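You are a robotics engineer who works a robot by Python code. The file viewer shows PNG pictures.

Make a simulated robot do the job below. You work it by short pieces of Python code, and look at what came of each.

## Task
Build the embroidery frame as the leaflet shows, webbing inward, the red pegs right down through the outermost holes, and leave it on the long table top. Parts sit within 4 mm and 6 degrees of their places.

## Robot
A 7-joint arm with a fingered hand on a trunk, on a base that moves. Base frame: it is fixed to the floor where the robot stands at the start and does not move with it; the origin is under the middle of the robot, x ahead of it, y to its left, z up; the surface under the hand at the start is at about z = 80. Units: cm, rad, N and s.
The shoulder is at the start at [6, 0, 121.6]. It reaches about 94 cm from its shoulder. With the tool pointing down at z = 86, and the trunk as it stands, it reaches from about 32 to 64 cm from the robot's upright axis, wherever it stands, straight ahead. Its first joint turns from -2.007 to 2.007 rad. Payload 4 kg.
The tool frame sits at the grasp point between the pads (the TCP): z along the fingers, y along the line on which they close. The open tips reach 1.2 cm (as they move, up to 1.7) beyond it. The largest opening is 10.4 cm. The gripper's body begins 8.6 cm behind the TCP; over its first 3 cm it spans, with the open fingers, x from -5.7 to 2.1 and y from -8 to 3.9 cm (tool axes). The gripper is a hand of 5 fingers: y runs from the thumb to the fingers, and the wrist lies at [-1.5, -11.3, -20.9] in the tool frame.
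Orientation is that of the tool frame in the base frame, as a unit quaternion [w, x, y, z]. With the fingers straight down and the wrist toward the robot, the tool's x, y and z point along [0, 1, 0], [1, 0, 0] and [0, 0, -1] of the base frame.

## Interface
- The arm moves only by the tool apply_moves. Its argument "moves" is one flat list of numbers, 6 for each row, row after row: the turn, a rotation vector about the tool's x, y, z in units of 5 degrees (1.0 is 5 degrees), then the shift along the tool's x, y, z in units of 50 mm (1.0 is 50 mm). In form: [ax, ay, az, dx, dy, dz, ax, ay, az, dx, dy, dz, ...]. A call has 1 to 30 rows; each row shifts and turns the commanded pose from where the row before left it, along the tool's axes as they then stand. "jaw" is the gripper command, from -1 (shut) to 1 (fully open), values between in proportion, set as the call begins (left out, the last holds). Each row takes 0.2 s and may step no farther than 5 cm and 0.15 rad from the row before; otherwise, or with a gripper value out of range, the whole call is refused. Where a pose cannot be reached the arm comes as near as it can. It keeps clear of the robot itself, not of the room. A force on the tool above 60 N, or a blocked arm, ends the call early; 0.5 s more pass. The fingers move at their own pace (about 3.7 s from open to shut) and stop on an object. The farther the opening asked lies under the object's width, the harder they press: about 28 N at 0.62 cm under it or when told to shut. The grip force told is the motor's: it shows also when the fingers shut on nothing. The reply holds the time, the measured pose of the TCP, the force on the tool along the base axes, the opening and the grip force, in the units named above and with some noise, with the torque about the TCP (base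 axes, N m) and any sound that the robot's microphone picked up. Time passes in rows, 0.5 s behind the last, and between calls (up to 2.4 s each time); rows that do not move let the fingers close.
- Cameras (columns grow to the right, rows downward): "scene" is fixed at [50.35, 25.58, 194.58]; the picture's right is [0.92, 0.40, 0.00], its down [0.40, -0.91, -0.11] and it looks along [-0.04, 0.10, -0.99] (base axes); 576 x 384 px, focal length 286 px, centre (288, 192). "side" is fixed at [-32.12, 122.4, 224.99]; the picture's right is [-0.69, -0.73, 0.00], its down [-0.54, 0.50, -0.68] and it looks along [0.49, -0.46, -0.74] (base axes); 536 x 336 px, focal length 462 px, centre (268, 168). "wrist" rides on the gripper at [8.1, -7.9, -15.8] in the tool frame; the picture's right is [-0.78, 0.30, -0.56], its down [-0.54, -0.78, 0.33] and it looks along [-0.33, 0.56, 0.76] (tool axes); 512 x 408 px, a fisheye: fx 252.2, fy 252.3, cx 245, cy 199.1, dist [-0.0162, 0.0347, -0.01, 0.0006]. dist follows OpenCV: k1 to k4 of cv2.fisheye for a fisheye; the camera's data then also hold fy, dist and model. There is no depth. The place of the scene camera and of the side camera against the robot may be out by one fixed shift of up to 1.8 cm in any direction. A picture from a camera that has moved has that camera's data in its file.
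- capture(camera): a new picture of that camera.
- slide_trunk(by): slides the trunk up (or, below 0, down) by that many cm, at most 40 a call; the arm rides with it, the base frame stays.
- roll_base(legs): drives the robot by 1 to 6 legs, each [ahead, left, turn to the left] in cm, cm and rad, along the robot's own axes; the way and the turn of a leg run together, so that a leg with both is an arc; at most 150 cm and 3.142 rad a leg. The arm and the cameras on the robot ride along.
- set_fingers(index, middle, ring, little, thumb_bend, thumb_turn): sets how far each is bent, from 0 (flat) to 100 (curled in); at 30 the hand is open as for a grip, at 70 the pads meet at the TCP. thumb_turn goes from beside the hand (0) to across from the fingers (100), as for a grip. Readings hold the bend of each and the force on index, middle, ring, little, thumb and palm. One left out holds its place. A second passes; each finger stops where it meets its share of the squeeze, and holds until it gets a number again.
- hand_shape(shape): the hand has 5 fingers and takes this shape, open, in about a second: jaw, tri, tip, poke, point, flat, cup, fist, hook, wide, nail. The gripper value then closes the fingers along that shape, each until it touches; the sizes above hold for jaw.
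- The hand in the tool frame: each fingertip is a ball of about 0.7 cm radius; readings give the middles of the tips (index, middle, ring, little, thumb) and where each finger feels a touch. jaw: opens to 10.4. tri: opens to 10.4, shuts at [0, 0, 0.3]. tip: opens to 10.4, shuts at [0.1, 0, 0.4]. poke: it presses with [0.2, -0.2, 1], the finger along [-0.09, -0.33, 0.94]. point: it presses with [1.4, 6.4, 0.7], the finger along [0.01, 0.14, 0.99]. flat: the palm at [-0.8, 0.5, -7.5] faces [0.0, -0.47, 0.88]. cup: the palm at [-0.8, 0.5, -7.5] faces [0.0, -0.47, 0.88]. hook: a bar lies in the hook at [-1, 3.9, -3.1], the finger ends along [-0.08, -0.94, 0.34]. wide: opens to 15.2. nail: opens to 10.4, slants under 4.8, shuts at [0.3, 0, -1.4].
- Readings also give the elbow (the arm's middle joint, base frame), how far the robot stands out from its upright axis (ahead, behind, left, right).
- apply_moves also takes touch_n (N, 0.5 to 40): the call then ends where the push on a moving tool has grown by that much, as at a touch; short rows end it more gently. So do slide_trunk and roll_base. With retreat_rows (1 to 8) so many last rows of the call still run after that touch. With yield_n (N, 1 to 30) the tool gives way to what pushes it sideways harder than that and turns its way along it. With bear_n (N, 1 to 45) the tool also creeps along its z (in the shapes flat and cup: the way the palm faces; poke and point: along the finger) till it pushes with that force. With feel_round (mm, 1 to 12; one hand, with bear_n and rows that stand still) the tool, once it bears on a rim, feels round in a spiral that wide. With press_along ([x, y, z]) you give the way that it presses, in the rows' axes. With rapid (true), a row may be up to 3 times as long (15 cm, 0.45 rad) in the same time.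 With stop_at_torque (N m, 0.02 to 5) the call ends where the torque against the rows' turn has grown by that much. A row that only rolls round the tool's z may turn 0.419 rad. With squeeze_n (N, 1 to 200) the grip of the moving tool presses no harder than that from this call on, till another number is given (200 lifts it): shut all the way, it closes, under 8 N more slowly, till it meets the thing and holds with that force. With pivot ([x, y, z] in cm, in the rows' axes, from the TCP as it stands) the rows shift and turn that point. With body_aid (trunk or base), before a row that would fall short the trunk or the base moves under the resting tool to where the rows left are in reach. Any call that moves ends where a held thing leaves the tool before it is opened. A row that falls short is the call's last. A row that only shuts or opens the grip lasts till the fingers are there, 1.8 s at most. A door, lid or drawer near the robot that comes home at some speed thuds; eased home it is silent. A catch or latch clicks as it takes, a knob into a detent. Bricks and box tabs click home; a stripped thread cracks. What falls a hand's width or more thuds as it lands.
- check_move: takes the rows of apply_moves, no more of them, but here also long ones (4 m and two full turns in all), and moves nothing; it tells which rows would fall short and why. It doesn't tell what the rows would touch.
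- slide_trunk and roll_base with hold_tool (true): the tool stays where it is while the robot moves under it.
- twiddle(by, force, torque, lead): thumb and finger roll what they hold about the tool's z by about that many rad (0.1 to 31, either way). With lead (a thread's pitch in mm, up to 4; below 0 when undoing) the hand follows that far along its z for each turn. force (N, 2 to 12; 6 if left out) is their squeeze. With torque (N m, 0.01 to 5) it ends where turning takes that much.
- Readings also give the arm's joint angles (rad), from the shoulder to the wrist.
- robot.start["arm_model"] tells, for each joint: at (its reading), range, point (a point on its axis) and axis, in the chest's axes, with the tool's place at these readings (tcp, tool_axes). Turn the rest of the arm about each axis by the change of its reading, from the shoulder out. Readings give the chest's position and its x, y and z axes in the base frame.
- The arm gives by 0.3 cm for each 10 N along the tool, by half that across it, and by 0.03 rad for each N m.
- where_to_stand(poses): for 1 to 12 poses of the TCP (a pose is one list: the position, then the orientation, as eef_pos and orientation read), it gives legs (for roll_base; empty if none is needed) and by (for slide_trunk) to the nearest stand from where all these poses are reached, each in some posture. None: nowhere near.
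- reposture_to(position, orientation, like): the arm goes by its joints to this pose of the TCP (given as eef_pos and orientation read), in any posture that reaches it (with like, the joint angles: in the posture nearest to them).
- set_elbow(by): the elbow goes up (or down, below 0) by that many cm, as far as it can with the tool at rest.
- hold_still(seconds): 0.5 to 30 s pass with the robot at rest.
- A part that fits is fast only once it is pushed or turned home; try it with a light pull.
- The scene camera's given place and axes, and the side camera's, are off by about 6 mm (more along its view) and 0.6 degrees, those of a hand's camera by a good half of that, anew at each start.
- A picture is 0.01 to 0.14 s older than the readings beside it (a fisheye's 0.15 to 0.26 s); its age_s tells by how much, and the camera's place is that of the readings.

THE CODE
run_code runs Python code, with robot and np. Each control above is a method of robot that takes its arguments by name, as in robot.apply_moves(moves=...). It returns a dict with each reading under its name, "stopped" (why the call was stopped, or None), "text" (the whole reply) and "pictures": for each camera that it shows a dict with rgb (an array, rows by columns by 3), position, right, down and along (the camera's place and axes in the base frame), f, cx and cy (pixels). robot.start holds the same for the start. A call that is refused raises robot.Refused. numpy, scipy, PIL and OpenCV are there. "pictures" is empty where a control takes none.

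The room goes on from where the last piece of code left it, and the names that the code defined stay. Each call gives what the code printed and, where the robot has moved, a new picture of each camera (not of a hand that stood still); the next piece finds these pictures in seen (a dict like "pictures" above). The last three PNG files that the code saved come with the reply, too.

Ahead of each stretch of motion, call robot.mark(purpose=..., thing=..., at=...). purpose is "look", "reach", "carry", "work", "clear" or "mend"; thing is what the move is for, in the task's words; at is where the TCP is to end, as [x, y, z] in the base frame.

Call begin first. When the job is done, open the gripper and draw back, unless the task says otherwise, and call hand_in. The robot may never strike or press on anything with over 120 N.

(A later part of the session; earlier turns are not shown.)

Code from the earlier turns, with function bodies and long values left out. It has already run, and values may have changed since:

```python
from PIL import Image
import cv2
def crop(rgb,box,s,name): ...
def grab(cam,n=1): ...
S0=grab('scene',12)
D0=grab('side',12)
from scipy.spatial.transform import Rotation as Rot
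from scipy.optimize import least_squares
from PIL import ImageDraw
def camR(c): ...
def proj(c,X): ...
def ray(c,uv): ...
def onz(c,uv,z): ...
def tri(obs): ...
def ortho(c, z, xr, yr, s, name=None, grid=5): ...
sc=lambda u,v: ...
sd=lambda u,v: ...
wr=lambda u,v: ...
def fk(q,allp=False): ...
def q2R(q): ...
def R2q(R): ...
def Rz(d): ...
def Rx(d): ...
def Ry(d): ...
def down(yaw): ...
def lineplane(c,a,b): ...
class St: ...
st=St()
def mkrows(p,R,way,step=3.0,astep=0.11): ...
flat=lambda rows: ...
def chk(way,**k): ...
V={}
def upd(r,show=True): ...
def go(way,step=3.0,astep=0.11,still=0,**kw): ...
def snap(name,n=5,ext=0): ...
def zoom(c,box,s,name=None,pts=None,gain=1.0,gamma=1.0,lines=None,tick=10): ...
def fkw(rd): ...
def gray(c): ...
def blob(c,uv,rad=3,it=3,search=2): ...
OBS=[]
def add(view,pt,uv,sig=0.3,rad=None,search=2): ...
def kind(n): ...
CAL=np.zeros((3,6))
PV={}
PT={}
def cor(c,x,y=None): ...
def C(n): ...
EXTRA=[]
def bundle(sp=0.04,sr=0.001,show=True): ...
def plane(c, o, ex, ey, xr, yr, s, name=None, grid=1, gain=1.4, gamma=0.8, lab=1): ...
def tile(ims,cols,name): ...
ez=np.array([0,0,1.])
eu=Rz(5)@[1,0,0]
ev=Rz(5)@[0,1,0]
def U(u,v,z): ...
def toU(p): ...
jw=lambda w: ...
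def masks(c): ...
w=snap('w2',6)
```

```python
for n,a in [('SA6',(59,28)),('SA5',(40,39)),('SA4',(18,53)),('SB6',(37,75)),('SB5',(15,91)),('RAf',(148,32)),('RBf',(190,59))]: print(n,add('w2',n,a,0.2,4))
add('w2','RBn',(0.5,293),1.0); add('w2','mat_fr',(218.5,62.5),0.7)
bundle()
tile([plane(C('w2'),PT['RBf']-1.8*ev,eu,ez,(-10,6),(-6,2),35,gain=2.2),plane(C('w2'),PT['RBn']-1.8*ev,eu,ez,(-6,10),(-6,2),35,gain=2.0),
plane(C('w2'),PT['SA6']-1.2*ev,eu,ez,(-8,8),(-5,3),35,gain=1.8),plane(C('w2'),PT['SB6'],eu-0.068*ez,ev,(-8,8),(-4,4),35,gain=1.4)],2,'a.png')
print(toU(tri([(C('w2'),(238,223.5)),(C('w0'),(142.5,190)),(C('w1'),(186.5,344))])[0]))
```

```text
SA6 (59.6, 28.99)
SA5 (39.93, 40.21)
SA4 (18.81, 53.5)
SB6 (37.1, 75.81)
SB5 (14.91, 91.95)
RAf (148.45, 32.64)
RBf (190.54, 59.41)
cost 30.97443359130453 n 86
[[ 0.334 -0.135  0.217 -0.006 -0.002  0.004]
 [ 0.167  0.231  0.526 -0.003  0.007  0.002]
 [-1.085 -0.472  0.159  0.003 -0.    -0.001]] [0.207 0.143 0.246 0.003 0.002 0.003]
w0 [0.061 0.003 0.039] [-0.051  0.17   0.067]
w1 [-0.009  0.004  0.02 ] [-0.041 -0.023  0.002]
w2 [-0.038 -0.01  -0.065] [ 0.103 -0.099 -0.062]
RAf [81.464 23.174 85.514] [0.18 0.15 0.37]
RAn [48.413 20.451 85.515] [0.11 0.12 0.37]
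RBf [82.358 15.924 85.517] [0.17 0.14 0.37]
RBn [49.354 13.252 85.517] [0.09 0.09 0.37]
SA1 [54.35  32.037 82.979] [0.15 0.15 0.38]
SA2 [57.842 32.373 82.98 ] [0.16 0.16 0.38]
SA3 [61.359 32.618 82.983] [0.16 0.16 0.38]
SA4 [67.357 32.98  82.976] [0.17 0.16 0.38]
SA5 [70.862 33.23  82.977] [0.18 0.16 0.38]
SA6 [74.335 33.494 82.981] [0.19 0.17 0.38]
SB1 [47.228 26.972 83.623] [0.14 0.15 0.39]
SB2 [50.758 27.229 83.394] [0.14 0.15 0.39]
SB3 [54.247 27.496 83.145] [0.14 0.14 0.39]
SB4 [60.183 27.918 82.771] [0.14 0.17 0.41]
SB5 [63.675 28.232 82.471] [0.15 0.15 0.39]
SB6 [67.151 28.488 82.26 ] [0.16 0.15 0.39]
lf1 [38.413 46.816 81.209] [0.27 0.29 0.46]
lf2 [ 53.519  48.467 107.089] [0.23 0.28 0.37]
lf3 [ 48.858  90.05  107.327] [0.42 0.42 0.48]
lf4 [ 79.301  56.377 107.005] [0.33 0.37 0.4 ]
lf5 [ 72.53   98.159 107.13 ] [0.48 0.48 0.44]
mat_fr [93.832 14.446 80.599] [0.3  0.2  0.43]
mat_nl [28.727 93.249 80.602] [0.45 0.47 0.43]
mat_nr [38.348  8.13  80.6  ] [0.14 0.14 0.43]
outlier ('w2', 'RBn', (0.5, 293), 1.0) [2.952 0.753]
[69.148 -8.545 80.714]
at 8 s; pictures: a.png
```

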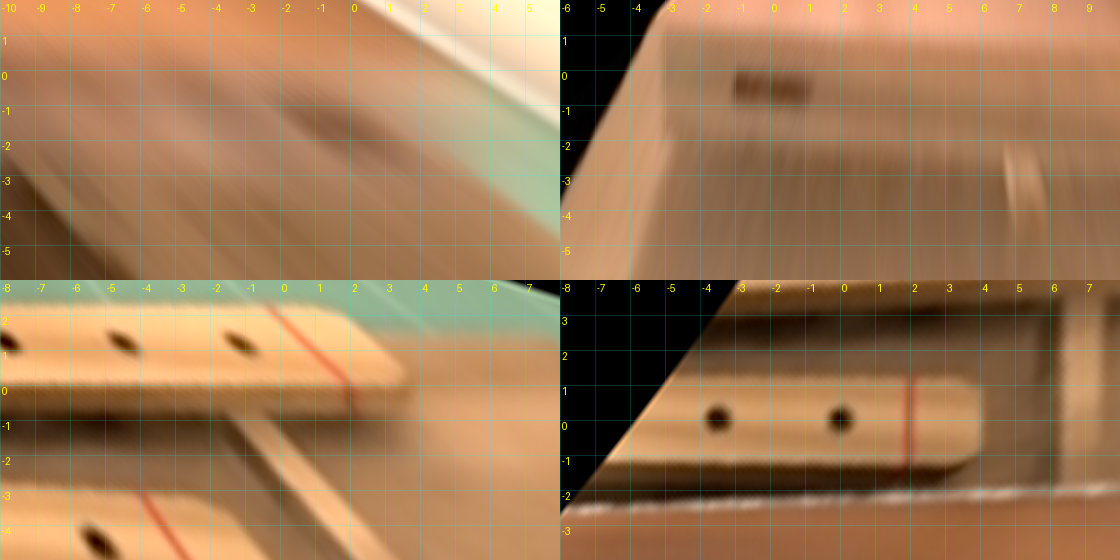

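```python
bundle(0.1,0.003,False); print(PT['mat_nr'],PT['RBn'],PT['RBf'],{k:(v[:3].round(2),np.degrees(v[3:]).round(2)) for k,v in PV.items()})
print(st.r['fingertips'])
r=go([(U(63.6,-6.5,83),None)])
r=go([(U(63.8,-6.5,80.7),None)],step=0.2,touch_n=2.5)
print(st.r['fingertips'])
```

```text
cost 18.128934288268944 n 86
[[ 0.42  -0.125  0.29  -0.003 -0.004 -0.   ]
 [ 0.145  0.158  0.481 -0.003  0.007 -0.003]
 [-0.776 -0.191 -0.044  0.003 -0.002 -0.005]] [0.228 0.171 0.268 0.004 0.003 0.004]
[38.344  8.098 80.489] [49.348 13.256 85.455] [82.389 16.079 85.453] {'w0': (array([0.08, 0.01, 0.02]), array([-0.07,  0.17,  0.13])), 'w1': (array([-0.01, -0.02,  0.05]), array([-0.15, -0.04,  0.03])), 'w2': (array([-0.02, -0.01, -0.04]), array([ 0.19, -0.19, -0.17]))}
[[0.54, 3.85, 0.39], [-1.11, 3.84, 0.39], [-2.7, 3.89, 0.0], [-4.35, 3.95, -1.18], [-0.02, -3.83, 0.31]]
t 9.2 stop: None | pos [63.96 -0.82 83.16] err [0.036 0.112 0.16 ] rot err deg [-0.31  -0.338  0.106]
  F [-0.5, 0.3, 0.6] T [0.01, -0.01, 0.01] w 6.38 grip 0.0 [0.0, 0.0, 0.0, 0.0, 0.0, 0.1] q [-0.108, 1.168, -0.243, 1.562, 2.407, 0.328, -2.358]
   joints allow a turn about the tool's z of : [2.793, -2.269]
t 12.3 stop: stopped in row 12: the force on the tool changed by as much as was asked; the commanded pose now lies on the row's line, as far along as the tool got | pos [64.18 -1.05 81.31] err [ 0.056 -0.135  0.61 ] rot err deg [-0.31  -0.338  0.106]
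  F [0.3, 0.8, -0.4] T [-0.02, -0.02, -0.01] w 6.25 grip 0.1 [0.2, 0.0, 0.0, 0.1, 0.0, 0.0] q [-0.119, 1.227, -0.26, 1.52, 2.424, 0.346, -2.351]
   joints allow a turn about the tool's z of : [2.618, -2.094]
   stopped in row 12 : the force on the tool changed by as much as was asked; the commanded pose now lies on the row's line, as far along as the tool got
clock: 12.3
eef_pos: [64.18, -1.05, 81.31]
orientation: [0.004, 0.675, 0.738, 0.0]
ft_force: [0.3, 0.8, -0.4]
ft_torque: [-0.02, -0.02, -0.01]
width: 6.25
finger_force: 0.1
shape: jaw
bend: [46.0, 46.0, 46.0, 46.0, 46.0, 99.0]
finger forces: [0.2, 0.0, 0.0, 0.1, 0.0, 0.0]
fingertips: [[0.54, 3.85, 0.39], [-1.11, 3.84, 0.39], [-2.7, 3.89, 0.0], [-4.35, 3.95, -1.18], [-0.02, -3.83, 0.31]]
joint angles: [-0.119, 1.227, -0.26, 1.52, 2.424, 0.346, -2.351]
elbow: [38.39, 3.84, 133.24]
joints allow a turn about the tool's z of: [2.618, -2.094]
trunk travel left (down, up): [-79.6, 19.4]
robot x, y, heading: [0.07, 0.23, 0.004]
stands out: [71.3, 27.6, 27.6, 27.6]
chest position: [0.22, 0.1, 121.67]
chest axes: [[1.0, 0.0, -0.0021], [0.0, 1.0, -0.0007], [0.0021, 0.0007, 1.0]]
stopped in row 12: the force on the tool changed by as much as was asked; the commanded pose now lies on the row's line, as far along as the tool got
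[[0.54, 3.85, 0.39], [-1.11, 3.84, 0.39], [-2.7, 3.89, 0.0], [-4.35, 3.95, -1.18], [-0.02, -3.83, 0.31]]
at 12 s; pictures: scene, wrist, side
```

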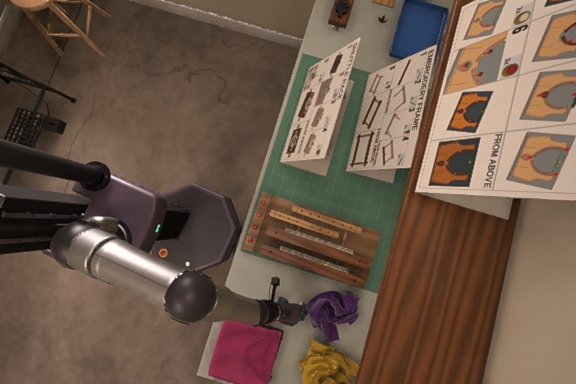

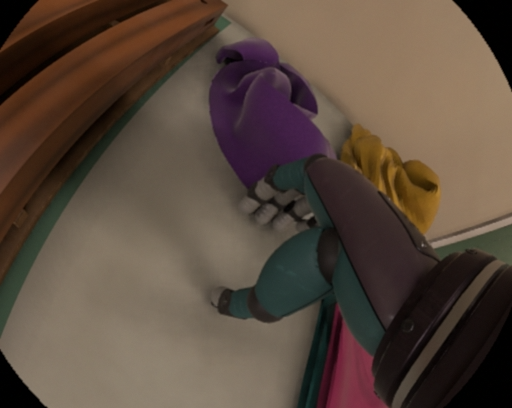

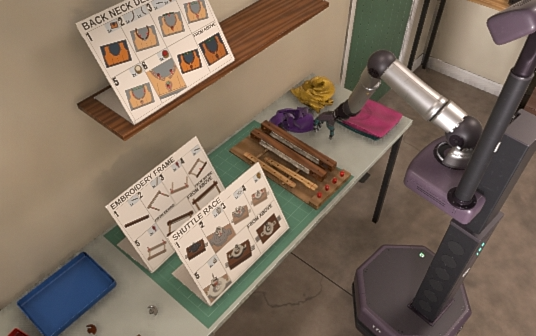

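```python
def go(way,step=3.0,astep=0.11,still=0,**kw):
    rows=mkrows(st.cp,st.cR,way,step,astep)+[[0]*6]*still
    assert len(rows)<=30,len(rows)
    poses=[(st.cp.copy(),st.cR.copy())]
    for rw in rows:
        p,R=poses[-1]; poses.append((p+R@np.array(rw[3:])*5,R@Rot.from_rotvec(np.radians(np.array(rw[:3])*5)).as_matrix()))
    r=robot.apply_moves(moves=flat(rows),**kw)
    st.cp,st.cR=poses[-1]
    if r['stopped']:
        import re
        m=re.search(r'row (\d+)',r['stopped'])
        if m and 'line' in r['stopped']:
            k=int(m.group(1)); a,b=poses[k-1][0],poses[k][0]; d=b-a
            pm=(np.array(r['eef_pos'])+fkw(r)[0])/2
            st.cp=a+d*((pm-a)@d)/max(d@d,1e-9); st.cR=poses[k-1][1]
        else:
            st.cp=np.array(r['eef_pos'],float)
    upd(r); print('  cmd U',toU(st.cp),'meas U',toU(st.p))
    return r
st.cR=down(5); st.cp=U(63.75,-6.5,81.3)
print(fkw(st.r)[0])
robot.mark(purpose='work',thing='purple cloth, eased back to make room for the frame',at=list(U(68.2,-6.5,81.4)))
r=go([(U(68.2,-6.5,81.35),None)],step=0.4,touch_n=6,still=3)
snap('w3',3,4); print(masks(C('w3_s')))
plane(C('w3_s'),[0,0,81.3],-ev,eu,(-35,35),(30,100),14,'b.png',5)
```

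```text
[64.064 -1.    81.373]
t 15.5 stop: None | pos [68.66 -0.6  81.19] err [ 0.153 -0.069 -0.16 ] rot err deg [-0.31  -0.338  0.106]
  F [-0.1, -0.6, 0.0] T [0.0, 0.01, -0.04] w 6.26 grip 0.0 [0.0, 0.1, 0.0, 0.0, 0.0, 0.0] q [-0.03, 1.264, -0.133, 1.346, 2.244, 0.201, -2.257]
   mean force : [0.17, 0.16, -0.29]
   joints allow a turn about the tool's z of : [2.094, -0.175]
  cmd U [68.2  -6.5  81.35] meas U [68.346 -6.582 81.19 ]
{'u': np.float64(80.51989264979736), 'v': np.float64(-5.172045130901521), 'area': np.float64(182.58), 'umin': np.float64(72.2), 'ang': np.float64(74.98198456401495)}
at 16 s; pictures: scene, wrist, side, b.png
```

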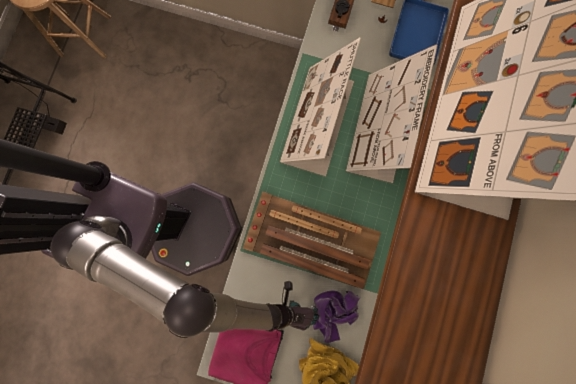

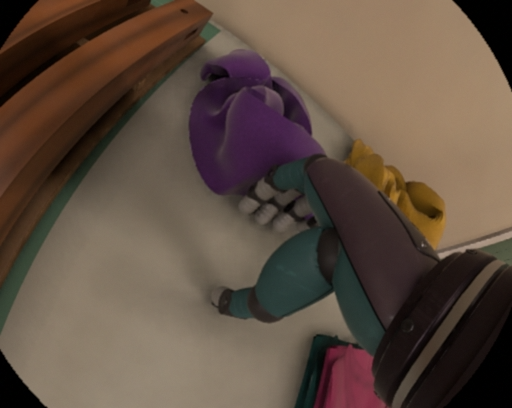

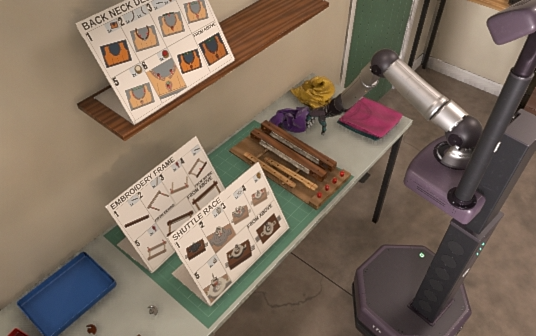

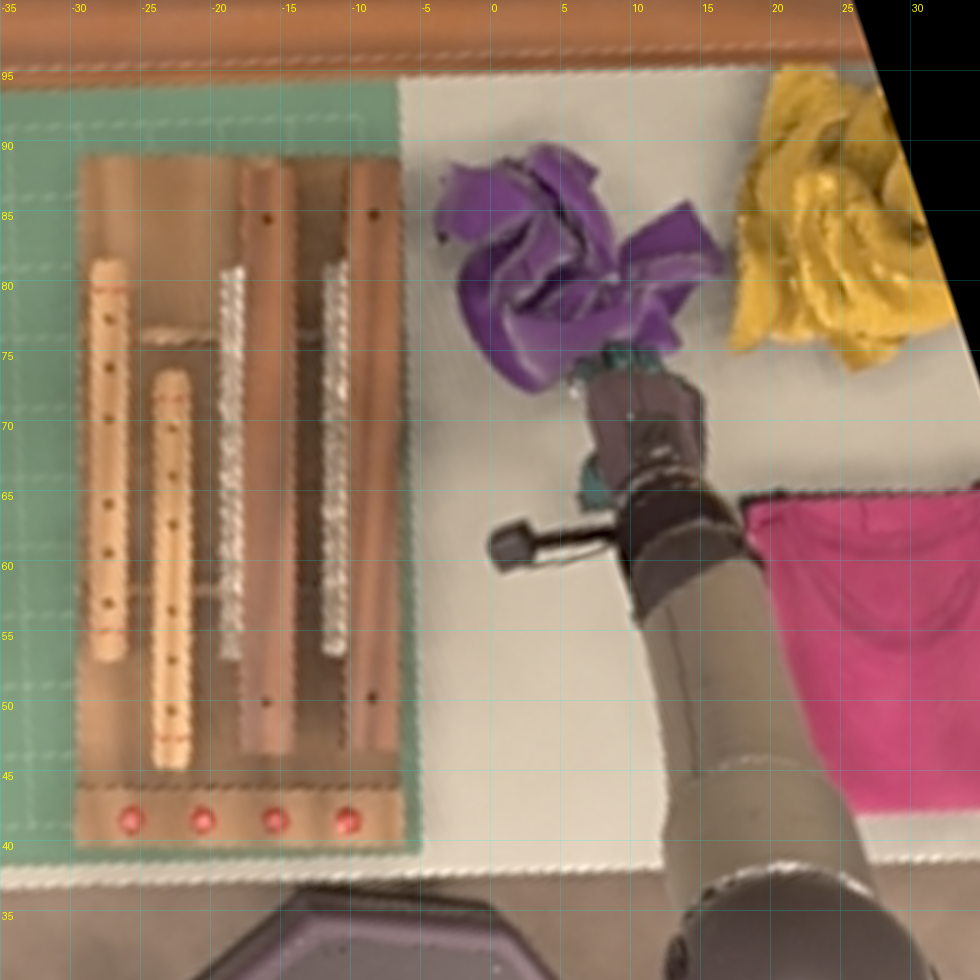

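```python
r=go([(U(69.3,-6.5,81.35),None,0.5),(U(66.5,-4.5,81.45),None,1.5),(U(66.6,-2.0,81.4),None,1.3),(U(69.9,-1.8,81.35),None,0.6)])
Rt=Rot.from_rotvec(np.radians(15)*eu).as_matrix()@down(1)
print(Rt, [toU(Rt@t) for t in np.array(st.r['fingertips'])])
robot.mark(purpose='reach',thing='parts tray, to make room for the frame',at=list(U(64,4.6,81.9)))
r=go([(U(67,-1,82.2),down(4),1.5),(U(64,4.2,82.0),Rt,1.5)])
snap('w4',3,4); print(masks(C('w4_s')))
plane(C('w4_s'),[0,0,81.3],-ev,eu,(-35,35),(30,100),14,'b.png',5)
zoom(V['w4'],(0,0,512,408),2,'a.png',gain=1.5,tick=50)
```

```text
t 18.8 stop: None | pos [69.8   4.24 81.21] err [ 0.009 -0.059 -0.14 ] rot err deg [-0.232 -0.253  0.106]
  F [-0.4, 0.4, 0.3] T [-0.02, -0.02, 0.02] w 6.32 grip 0.0 [0.1, 0.3, 0.0, 0.0, 0.0, 0.0] q [-0.106, 1.283, -0.117, 1.29, 2.318, 0.126, -2.267]
   joints allow a turn about the tool's z of : [1.92, -0.175]
  cmd U [69.9  -1.8  81.35] meas U [69.904 -1.86  81.21 ]
[[-0.014  1.    -0.023]
 [ 0.966  0.02   0.258]
 [ 0.258 -0.018 -0.966]] [array([ 3.878,  0.362, -0.307]), array([ 3.753, -1.227, -0.733]), array([ 3.692, -2.864, -0.767]), array([ 3.637, -4.763, -0.055]), array([-3.822,  0.319, -0.235])]
t 20.8 stop: None | pos [63.59  9.58 81.81] err [ 0.2   -0.182 -0.19 ] rot err deg [-0.242 -0.258 -0.214]
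  F [-0.2, -0.2, 0.9] T [0.02, -0.01, 0.02] w 6.32 grip 0.1 [0.0, 0.0, 0.1, 0.1, 0.1, 0.0] q [-0.122, 1.21, -0.087, 1.532, 2.435, 0.347, -2.197]
   joints allow a turn about the tool's z of : [2.618, -2.269]
  cmd U [64.   4.2 82. ] meas U [64.183  4.001 81.81 ]
{'u': np.float64(80.76350548072205), 'v': np.float64(-5.170016905709767), 'area': np.float64(183.37), 'umin': np.float64(74.2), 'ang': np.float64(77.22988041393877)}
at 21 s; pictures: scene, wrist, side, b.png, a.png
```

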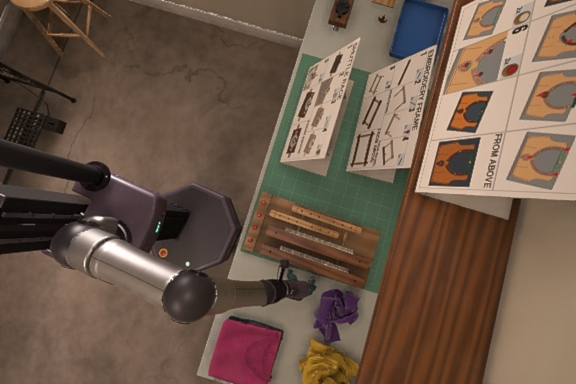

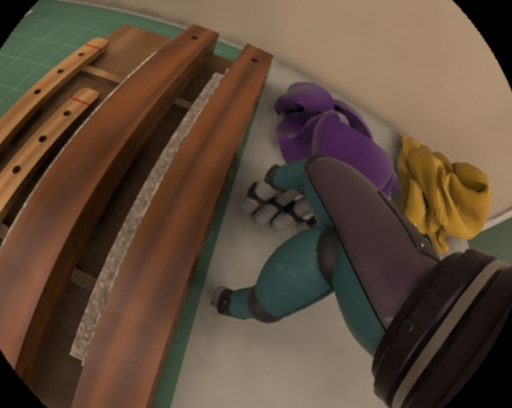

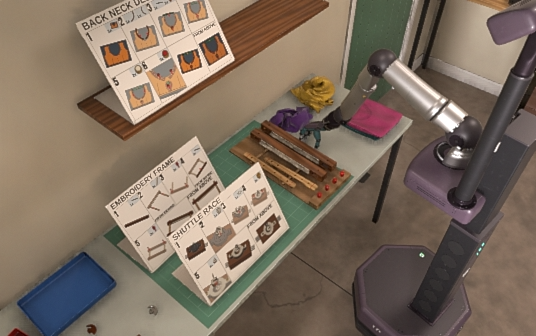

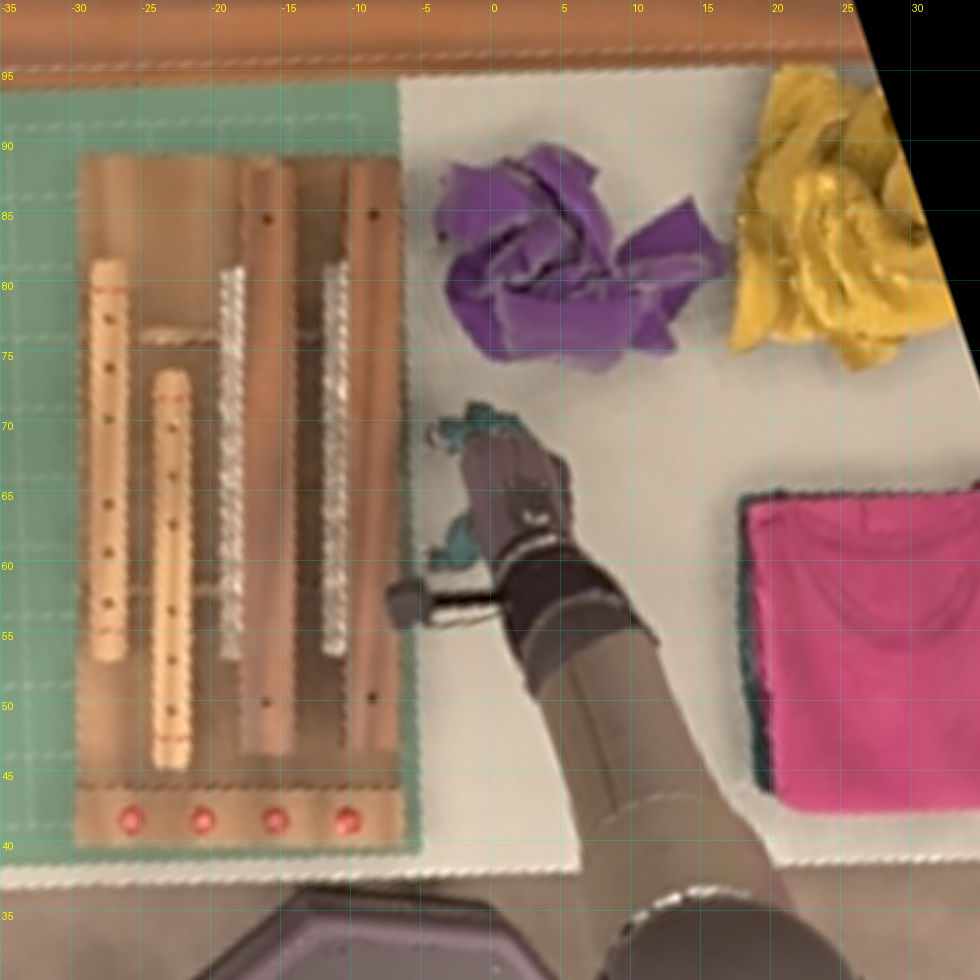

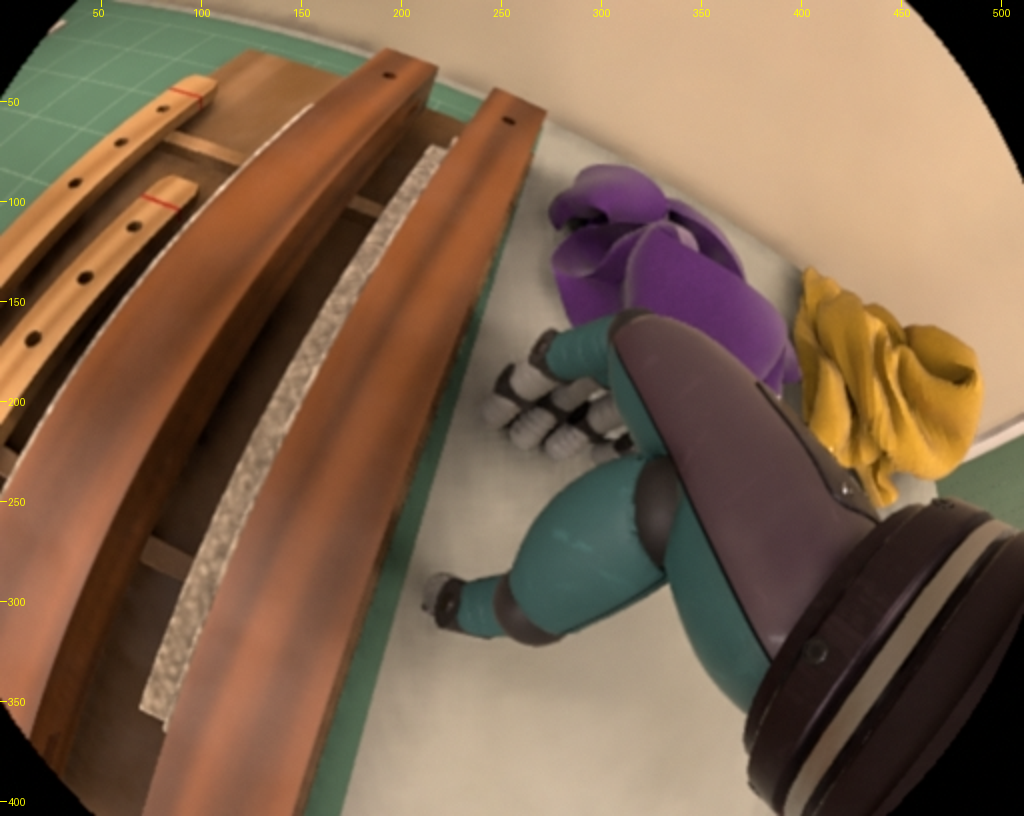

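```python
for n,a,rd in [('SA6',(81,54),4),('SA5',(60,71),4.5),('SA4',(37,91),5),('SB6',(67,113),5),('SB5',(42,139),5.5),('SB4',(16,170),6),('RAf',(194,37),4.5),('RBf',(254,60),4.5)]: add('w4',n,a,0.2,rd)
bundle(0.1,0.003,True)
Rt=Rot.from_rotvec(np.radians(6)*eu).as_matrix()@down(1)
print([toU(Rt@t) for t in np.array(st.r['fingertips'])])
robot.mark(purpose='work',thing='parts tray, slid aside to make room for the frame',at=list(U(64,12.5,81.35)))
r=go([(U(64,4.6,81.35),Rt,0.4,0.06),(U(64,7.0,81.35),None,0.2)],touch_n=13)
snap('w5',3,4)
plane(C('w5_s'),[0,0,81.3],-ev,eu,(-45,25),(30,100),14,'b.png',5)
```

```text
cost 23.035850085973856 n 102
[[ 0.453 -0.144  0.302 -0.003 -0.004 -0.001]
 [ 0.17   0.361  0.796 -0.002  0.006 -0.004]
 [-0.666 -0.382  0.669  0.003 -0.002 -0.006]] [0.195 0.16  0.257 0.003 0.003 0.004]
w0 [ 0.081  0.016 -0.009] [-0.055  0.06   0.173]
w1 [-0.015 -0.027  0.028] [-0.114 -0.043  0.047]
w2 [ 0.027  0.021 -0.114] [ 0.262 -0.301 -0.094]
w4 [-0.048 -0.025  0.131] [-0.083  0.173 -0.141]
RAf [81.266 23.273 85.696] [0.2  0.17 0.37]
RAn [48.386 20.373 85.695] [0.14 0.16 0.37]
RBf [82.185 16.049 85.695] [0.19 0.16 0.37]
RBn [49.356 13.212 85.699] [0.13 0.14 0.37]
SA1 [54.224 31.925 83.165] [0.17 0.19 0.37]
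SA2 [57.694 32.273 83.164] [0.17 0.19 0.37]
SA3 [61.19  32.542 83.166] [0.18 0.19 0.37]
SA4 [67.145 32.985 83.162] [0.18 0.19 0.37]
SA5 [70.634 33.278 83.163] [0.19 0.19 0.37]
SA6 [74.1   33.572 83.169] [0.2  0.2  0.37]
SB1 [47.167 26.863 83.785] [0.16 0.18 0.38]
SB2 [50.679 27.139 83.555] [0.16 0.18 0.38]
SB3 [54.148 27.424 83.305] [0.16 0.18 0.38]
SB4 [60.064 27.888 82.897] [0.16 0.19 0.39]
SB5 [63.523 28.21  82.638] [0.17 0.18 0.38]
SB6 [66.971 28.505 82.43 ] [0.18 0.18 0.38]
lf1 [38.272 46.585 81.34 ] [0.28 0.31 0.45]
lf2 [ 53.328  48.336 107.09 ] [0.24 0.3  0.35]
lf3 [ 48.452  89.786 107.302] [0.41 0.44 0.47]
lf4 [ 78.969  56.395 106.986] [0.33 0.39 0.39]
lf5 [ 72.001  97.994 107.056] [0.48 0.5  0.44]
mat_fr [93.638 14.677 80.755] [0.33 0.21 0.42]
mat_nl [28.348 92.798 80.757] [0.44 0.5  0.42]
mat_nr [38.419  8.075 80.755] [0.18 0.18 0.42]
[array([ 3.878,  0.309, -0.36 ]), array([ 3.753, -1.327, -0.532]), array([ 3.692, -2.949, -0.31 ]), array([ 3.637, -4.713,  0.691]), array([-3.822,  0.278, -0.282])]
t 24.4 stop: None | pos [63.4  12.08 81.32] err [ 0.254 -0.471 -0.03 ] rot err deg [-0.629 -0.623 -0.3  ]
  F [0.4, -6.6, 3.4] T [-0.05, -0.09, -0.02] w 6.07 grip 0.1 [3.2, 2.3, 0.0, 0.0, 2.9, 0.1] q [-0.445, 1.248, -0.356, 1.527, 2.609, 0.305, -2.121]
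   touch : [[1.13, 3.86, 0.61], [-1.66, 3.66, 1.1], None, None, [0.53, -4.07, 0.48]]
   joints allow a turn about the tool's z of : [2.443, -2.443]
  cmd U [64.    7.   81.35] meas U [64.212  6.508 81.32 ]
at 24 s; pictures: scene, wrist, side, b.png
```

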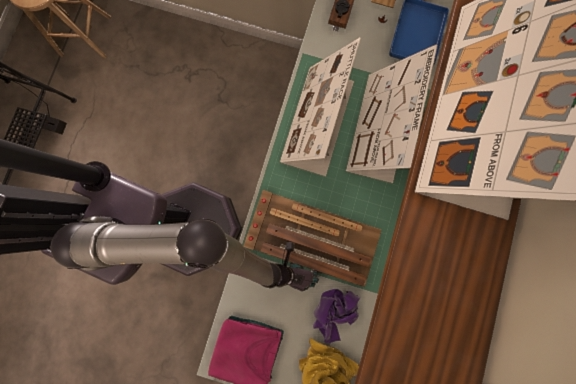

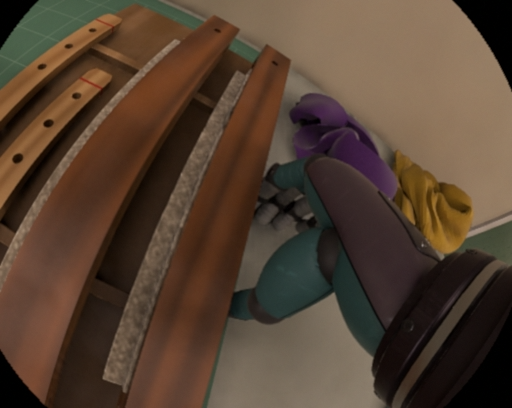

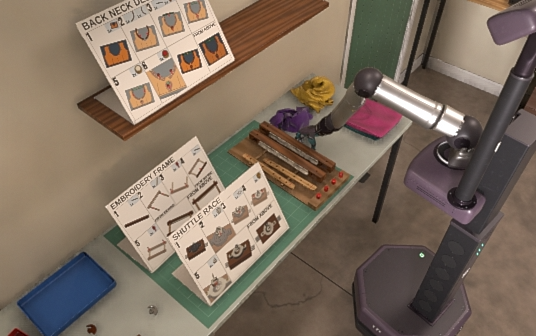

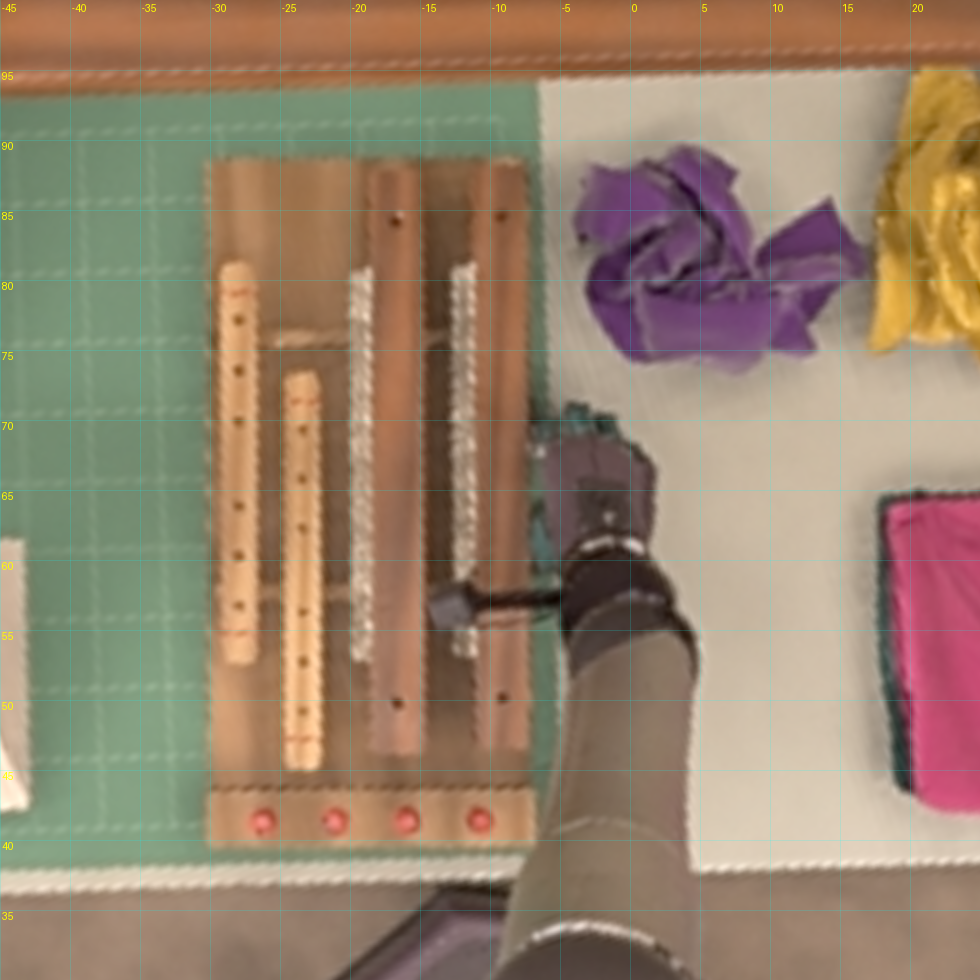

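```python
robot.mark(purpose='work',thing='parts tray, slid aside to make room for the frame',at=list(U(64,13.8,81.4)))
r=go([(U(64,7.4,81.42),None,0.4),(U(64,13.8,81.42),None,0.45)],touch_n=13)
robot.mark(purpose='reach',thing='first roller of the embroidery frame',at=list(U(67.5,16.4,84.4)))
rr=chk([(U(64,12.5,83),None),(U(64.5,12.5,89),down(-10)),(U(67,16,93),down(-85)),(U(67.5,16.4,84.4),None),(U(66,14,92),None),(U(58,6,95),down(5)),(U(55,11,90),down(95)),(U(54.5,12,82.7),None)])
```

```text
t 28.3 stop: None | pos [62.82 18.84 81.32] err [ 0.266 -0.485 -0.1  ] rot err deg [-0.55  -0.38  -0.288]
  F [1.4, -6.5, 3.3] T [-0.05, 0.01, 0.01] w 5.74 grip 0.2 [3.0, 0.2, 0.0, 0.0, 4.1, 0.1] q [-0.648, 1.286, -0.452, 1.485, 2.564, 0.246, -1.873]
   touch : [[1.02, 3.54, 0.66], None, None, None, [0.18, -3.67, 0.53]]
   joints allow a turn about the tool's z of : [2.094, -2.269]
  cmd U [64.   13.8  81.42] meas U [64.223 13.293 81.32 ]
21 every row is in reach
fingertips at the last pose, as now bent (base frame): [[52.6, 20.1, 82.1], [54.2, 20.4, 82.1], [55.8, 20.7, 82.5], [57.3, 21.0, 83.7], [54.1, 13.0, 82.2]]
at 28 s; pictures: scene, wrist, side
```

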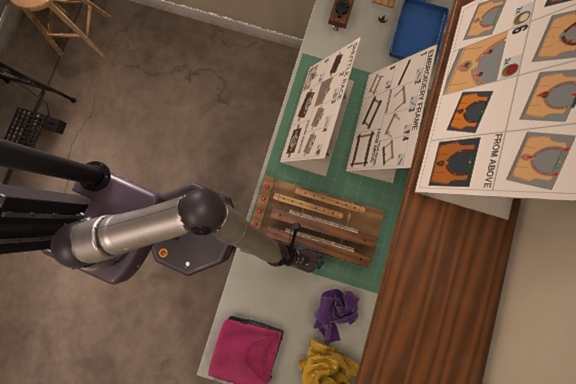

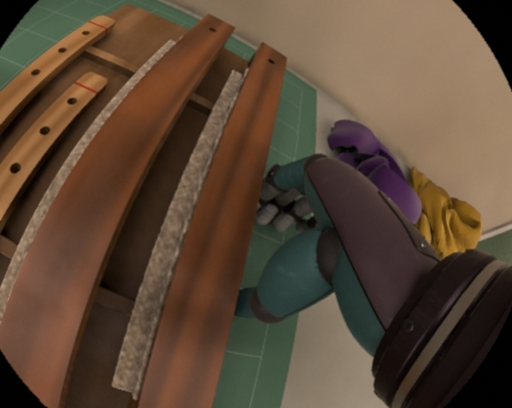

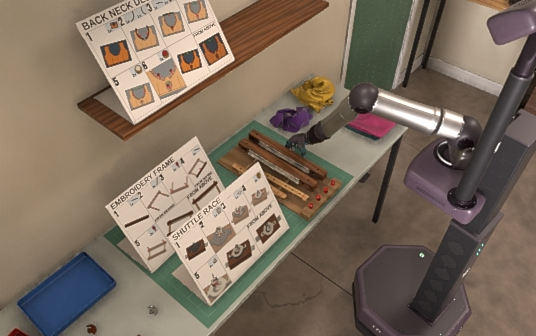

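```python
r=go([(U(64,12.4,82.6),None,1.0),(U(64.5,12.5,88.5),down(-12),2.5),(U(67.5,16.4,92),down(-85),3,0.12)])
w=snap('w6',6,5)
zoom(w,(0,0,512,408),2,'a.png',pts=[proj(C('w6'),PT[p]+7.5*ev) for p in PT],gain=1.4,tick=50)
plane(C('w6_s'),[0,0,81.3],-ev,eu,(-45,25),(30,100),14,'b.png',5)
```

```text
t 31.9 stop: None | pos [66.01 22.17 91.81] err [ 0.196 -0.051 -0.19 ] rot err deg [-0.229 -0.01  -0.071]
  F [0.0, 0.2, -0.3] T [-0.01, 0.02, -0.01] w 6.09 grip 0.2 [0.0, 0.1, 0.0, 0.0, 0.0, 0.0] q [-0.496, 1.398, 0.103, 0.607, 2.459, -1.487, -0.944]
   joints allow a turn about the tool's z of : [0.175, -1.92]
  cmd U [67.5 16.4 92. ] meas U [67.691 16.332 91.81 ]
at 32 s; pictures: scene, wrist, side, a.png, b.png
```

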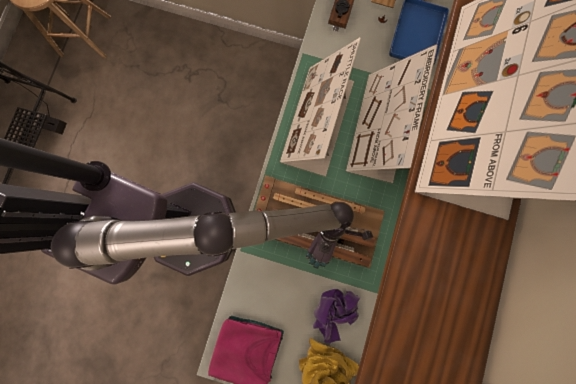

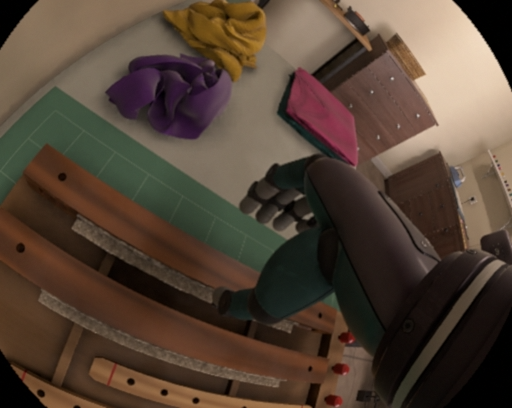

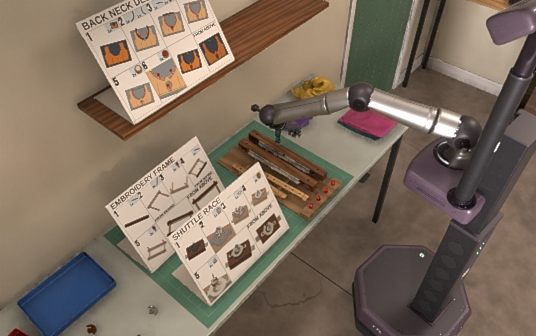

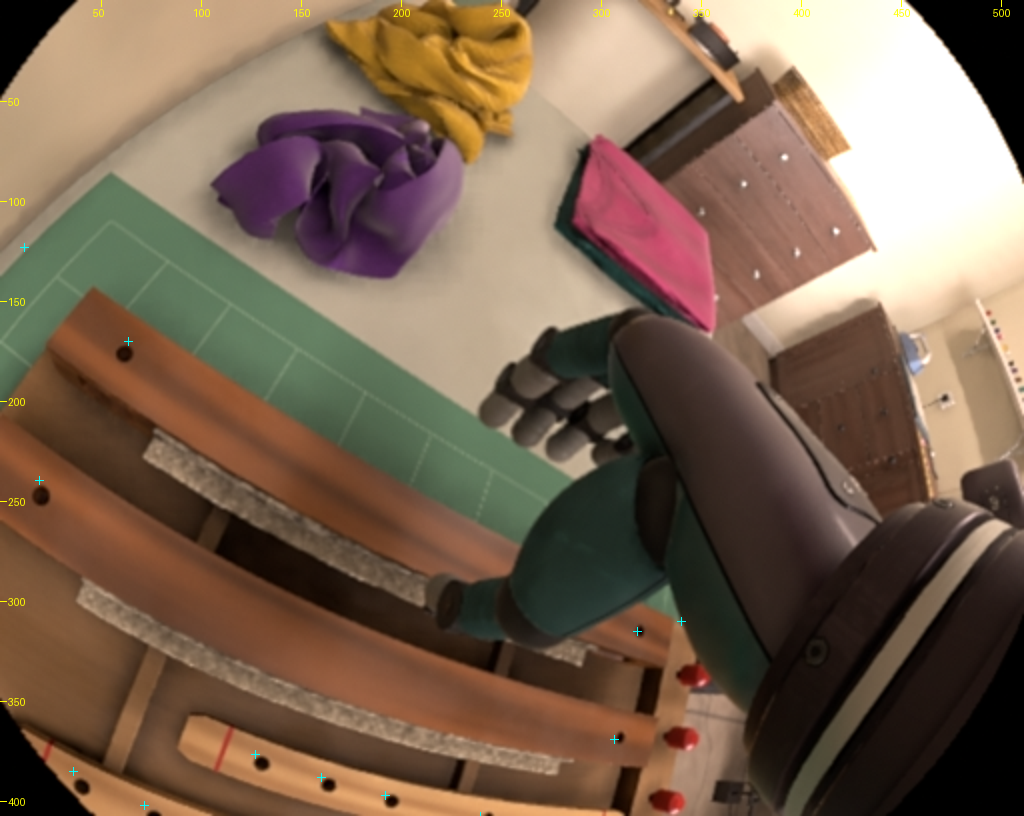

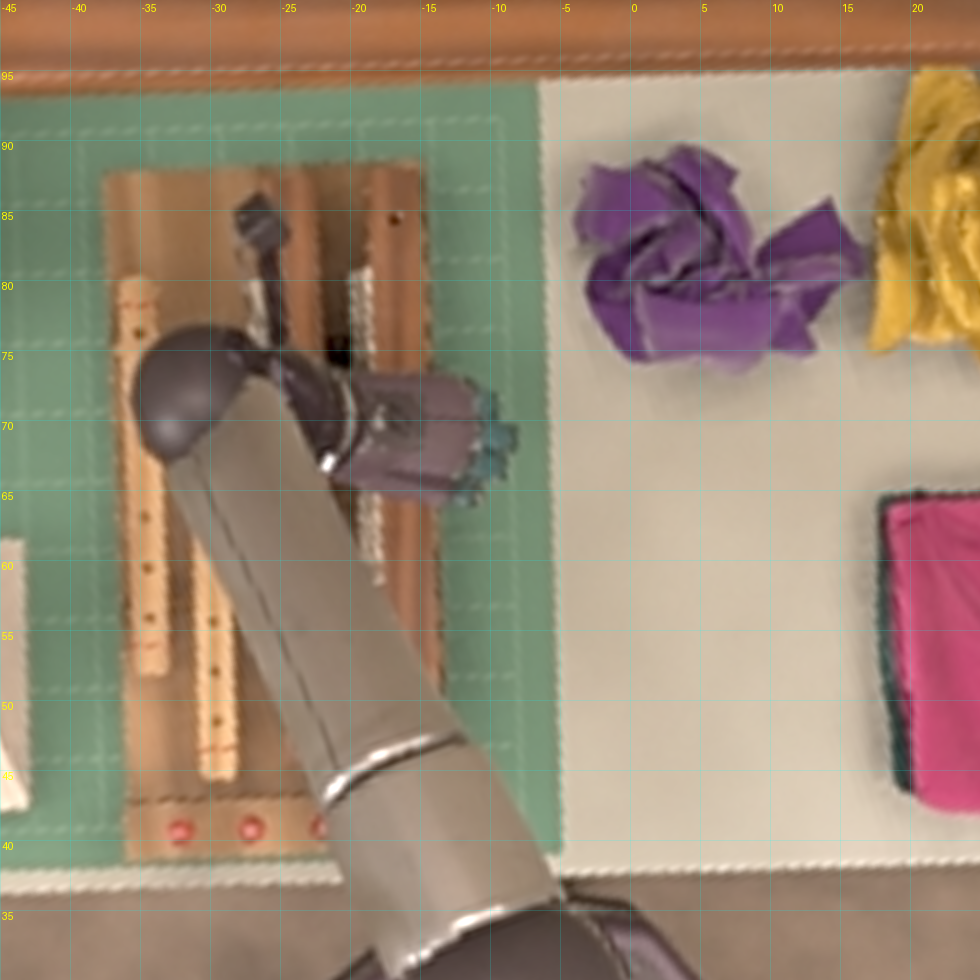

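```python
for n,a,rd in [('RBf',(61.5,176),5.5),('RAf',(20,247),6),('RBn',(320,315),3.5),('RAn',(309.5,368),3.5),('SB6',(130.5,381),5.5),('SB5',(164,392),5),('SB4',(195,400),5),('SA6',(40,393),5.5)]: add('w6',n+'b',a,0.2,rd); PT[n+'b']=PT[n]+7.5*ev
add('w6','mat_fr',(55.3,85),0.5)
MOVED=['RBf','RAf','RBn','RAn']+['SA%d'%i for i in range(1,7)]+['SB%d'%i for i in range(1,7)]
def rigid2(A,B):
    a=A[:,:2]-A[:,:2].mean(0); b=B[:,:2]-B[:,:2].mean(0)
    th=np.arctan2((a[:,0]*b[:,1]-a[:,1]*b[:,0]).sum(),(a*b).sum()); R=Rz(np.degrees(th)); t=B.mean(0)-R@A.mean(0); t[2]=0
    return R,t,np.degrees(th)
ns=['RBf','RAf','RBn','RAn','SB6','SB5','SB4','SA6']
ob=lambda v,p:[o[2] for o in OBS if o[0]==v and o[1]==p][0]
R_,t_,th_=rigid2(np.array([PT[n] for n in ns]),np.array([onz(C('w6'),ob('w6',n+'b'),PT[n][2]-0.3) for n in ns])); print(th_)
for n in MOVED: PT[n+'b']=R_@PT[n]+t_
zoom(V['w6_s'],(240,165,400,275),7,'a.png',pts=[proj(C('w6_s'),PT[n+'b']) for n in MOVED],gain=1.4)
zoom(V['w6_d'],(210,120,350,225),8,'b.png',pts=[proj(C('w6_d'),PT[n+'b']) for n in MOVED],gain=1.4)
m0=PT['mat_nr']; mu=PT['mat_fr']-m0; mu/=np.linalg.norm(mu); mv=np.cross(ez,mu)
tile([plane(C(n),m0,-mv,mu,(-55,2),(-2,58),9,None,5,gain=1.8,gamma=1.3) for n in ('s0','w1','w4','w6')],2,'c.png')
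```

```text
1.0907582234546012
at 32 s; pictures: a.png, b.png, c.png
```

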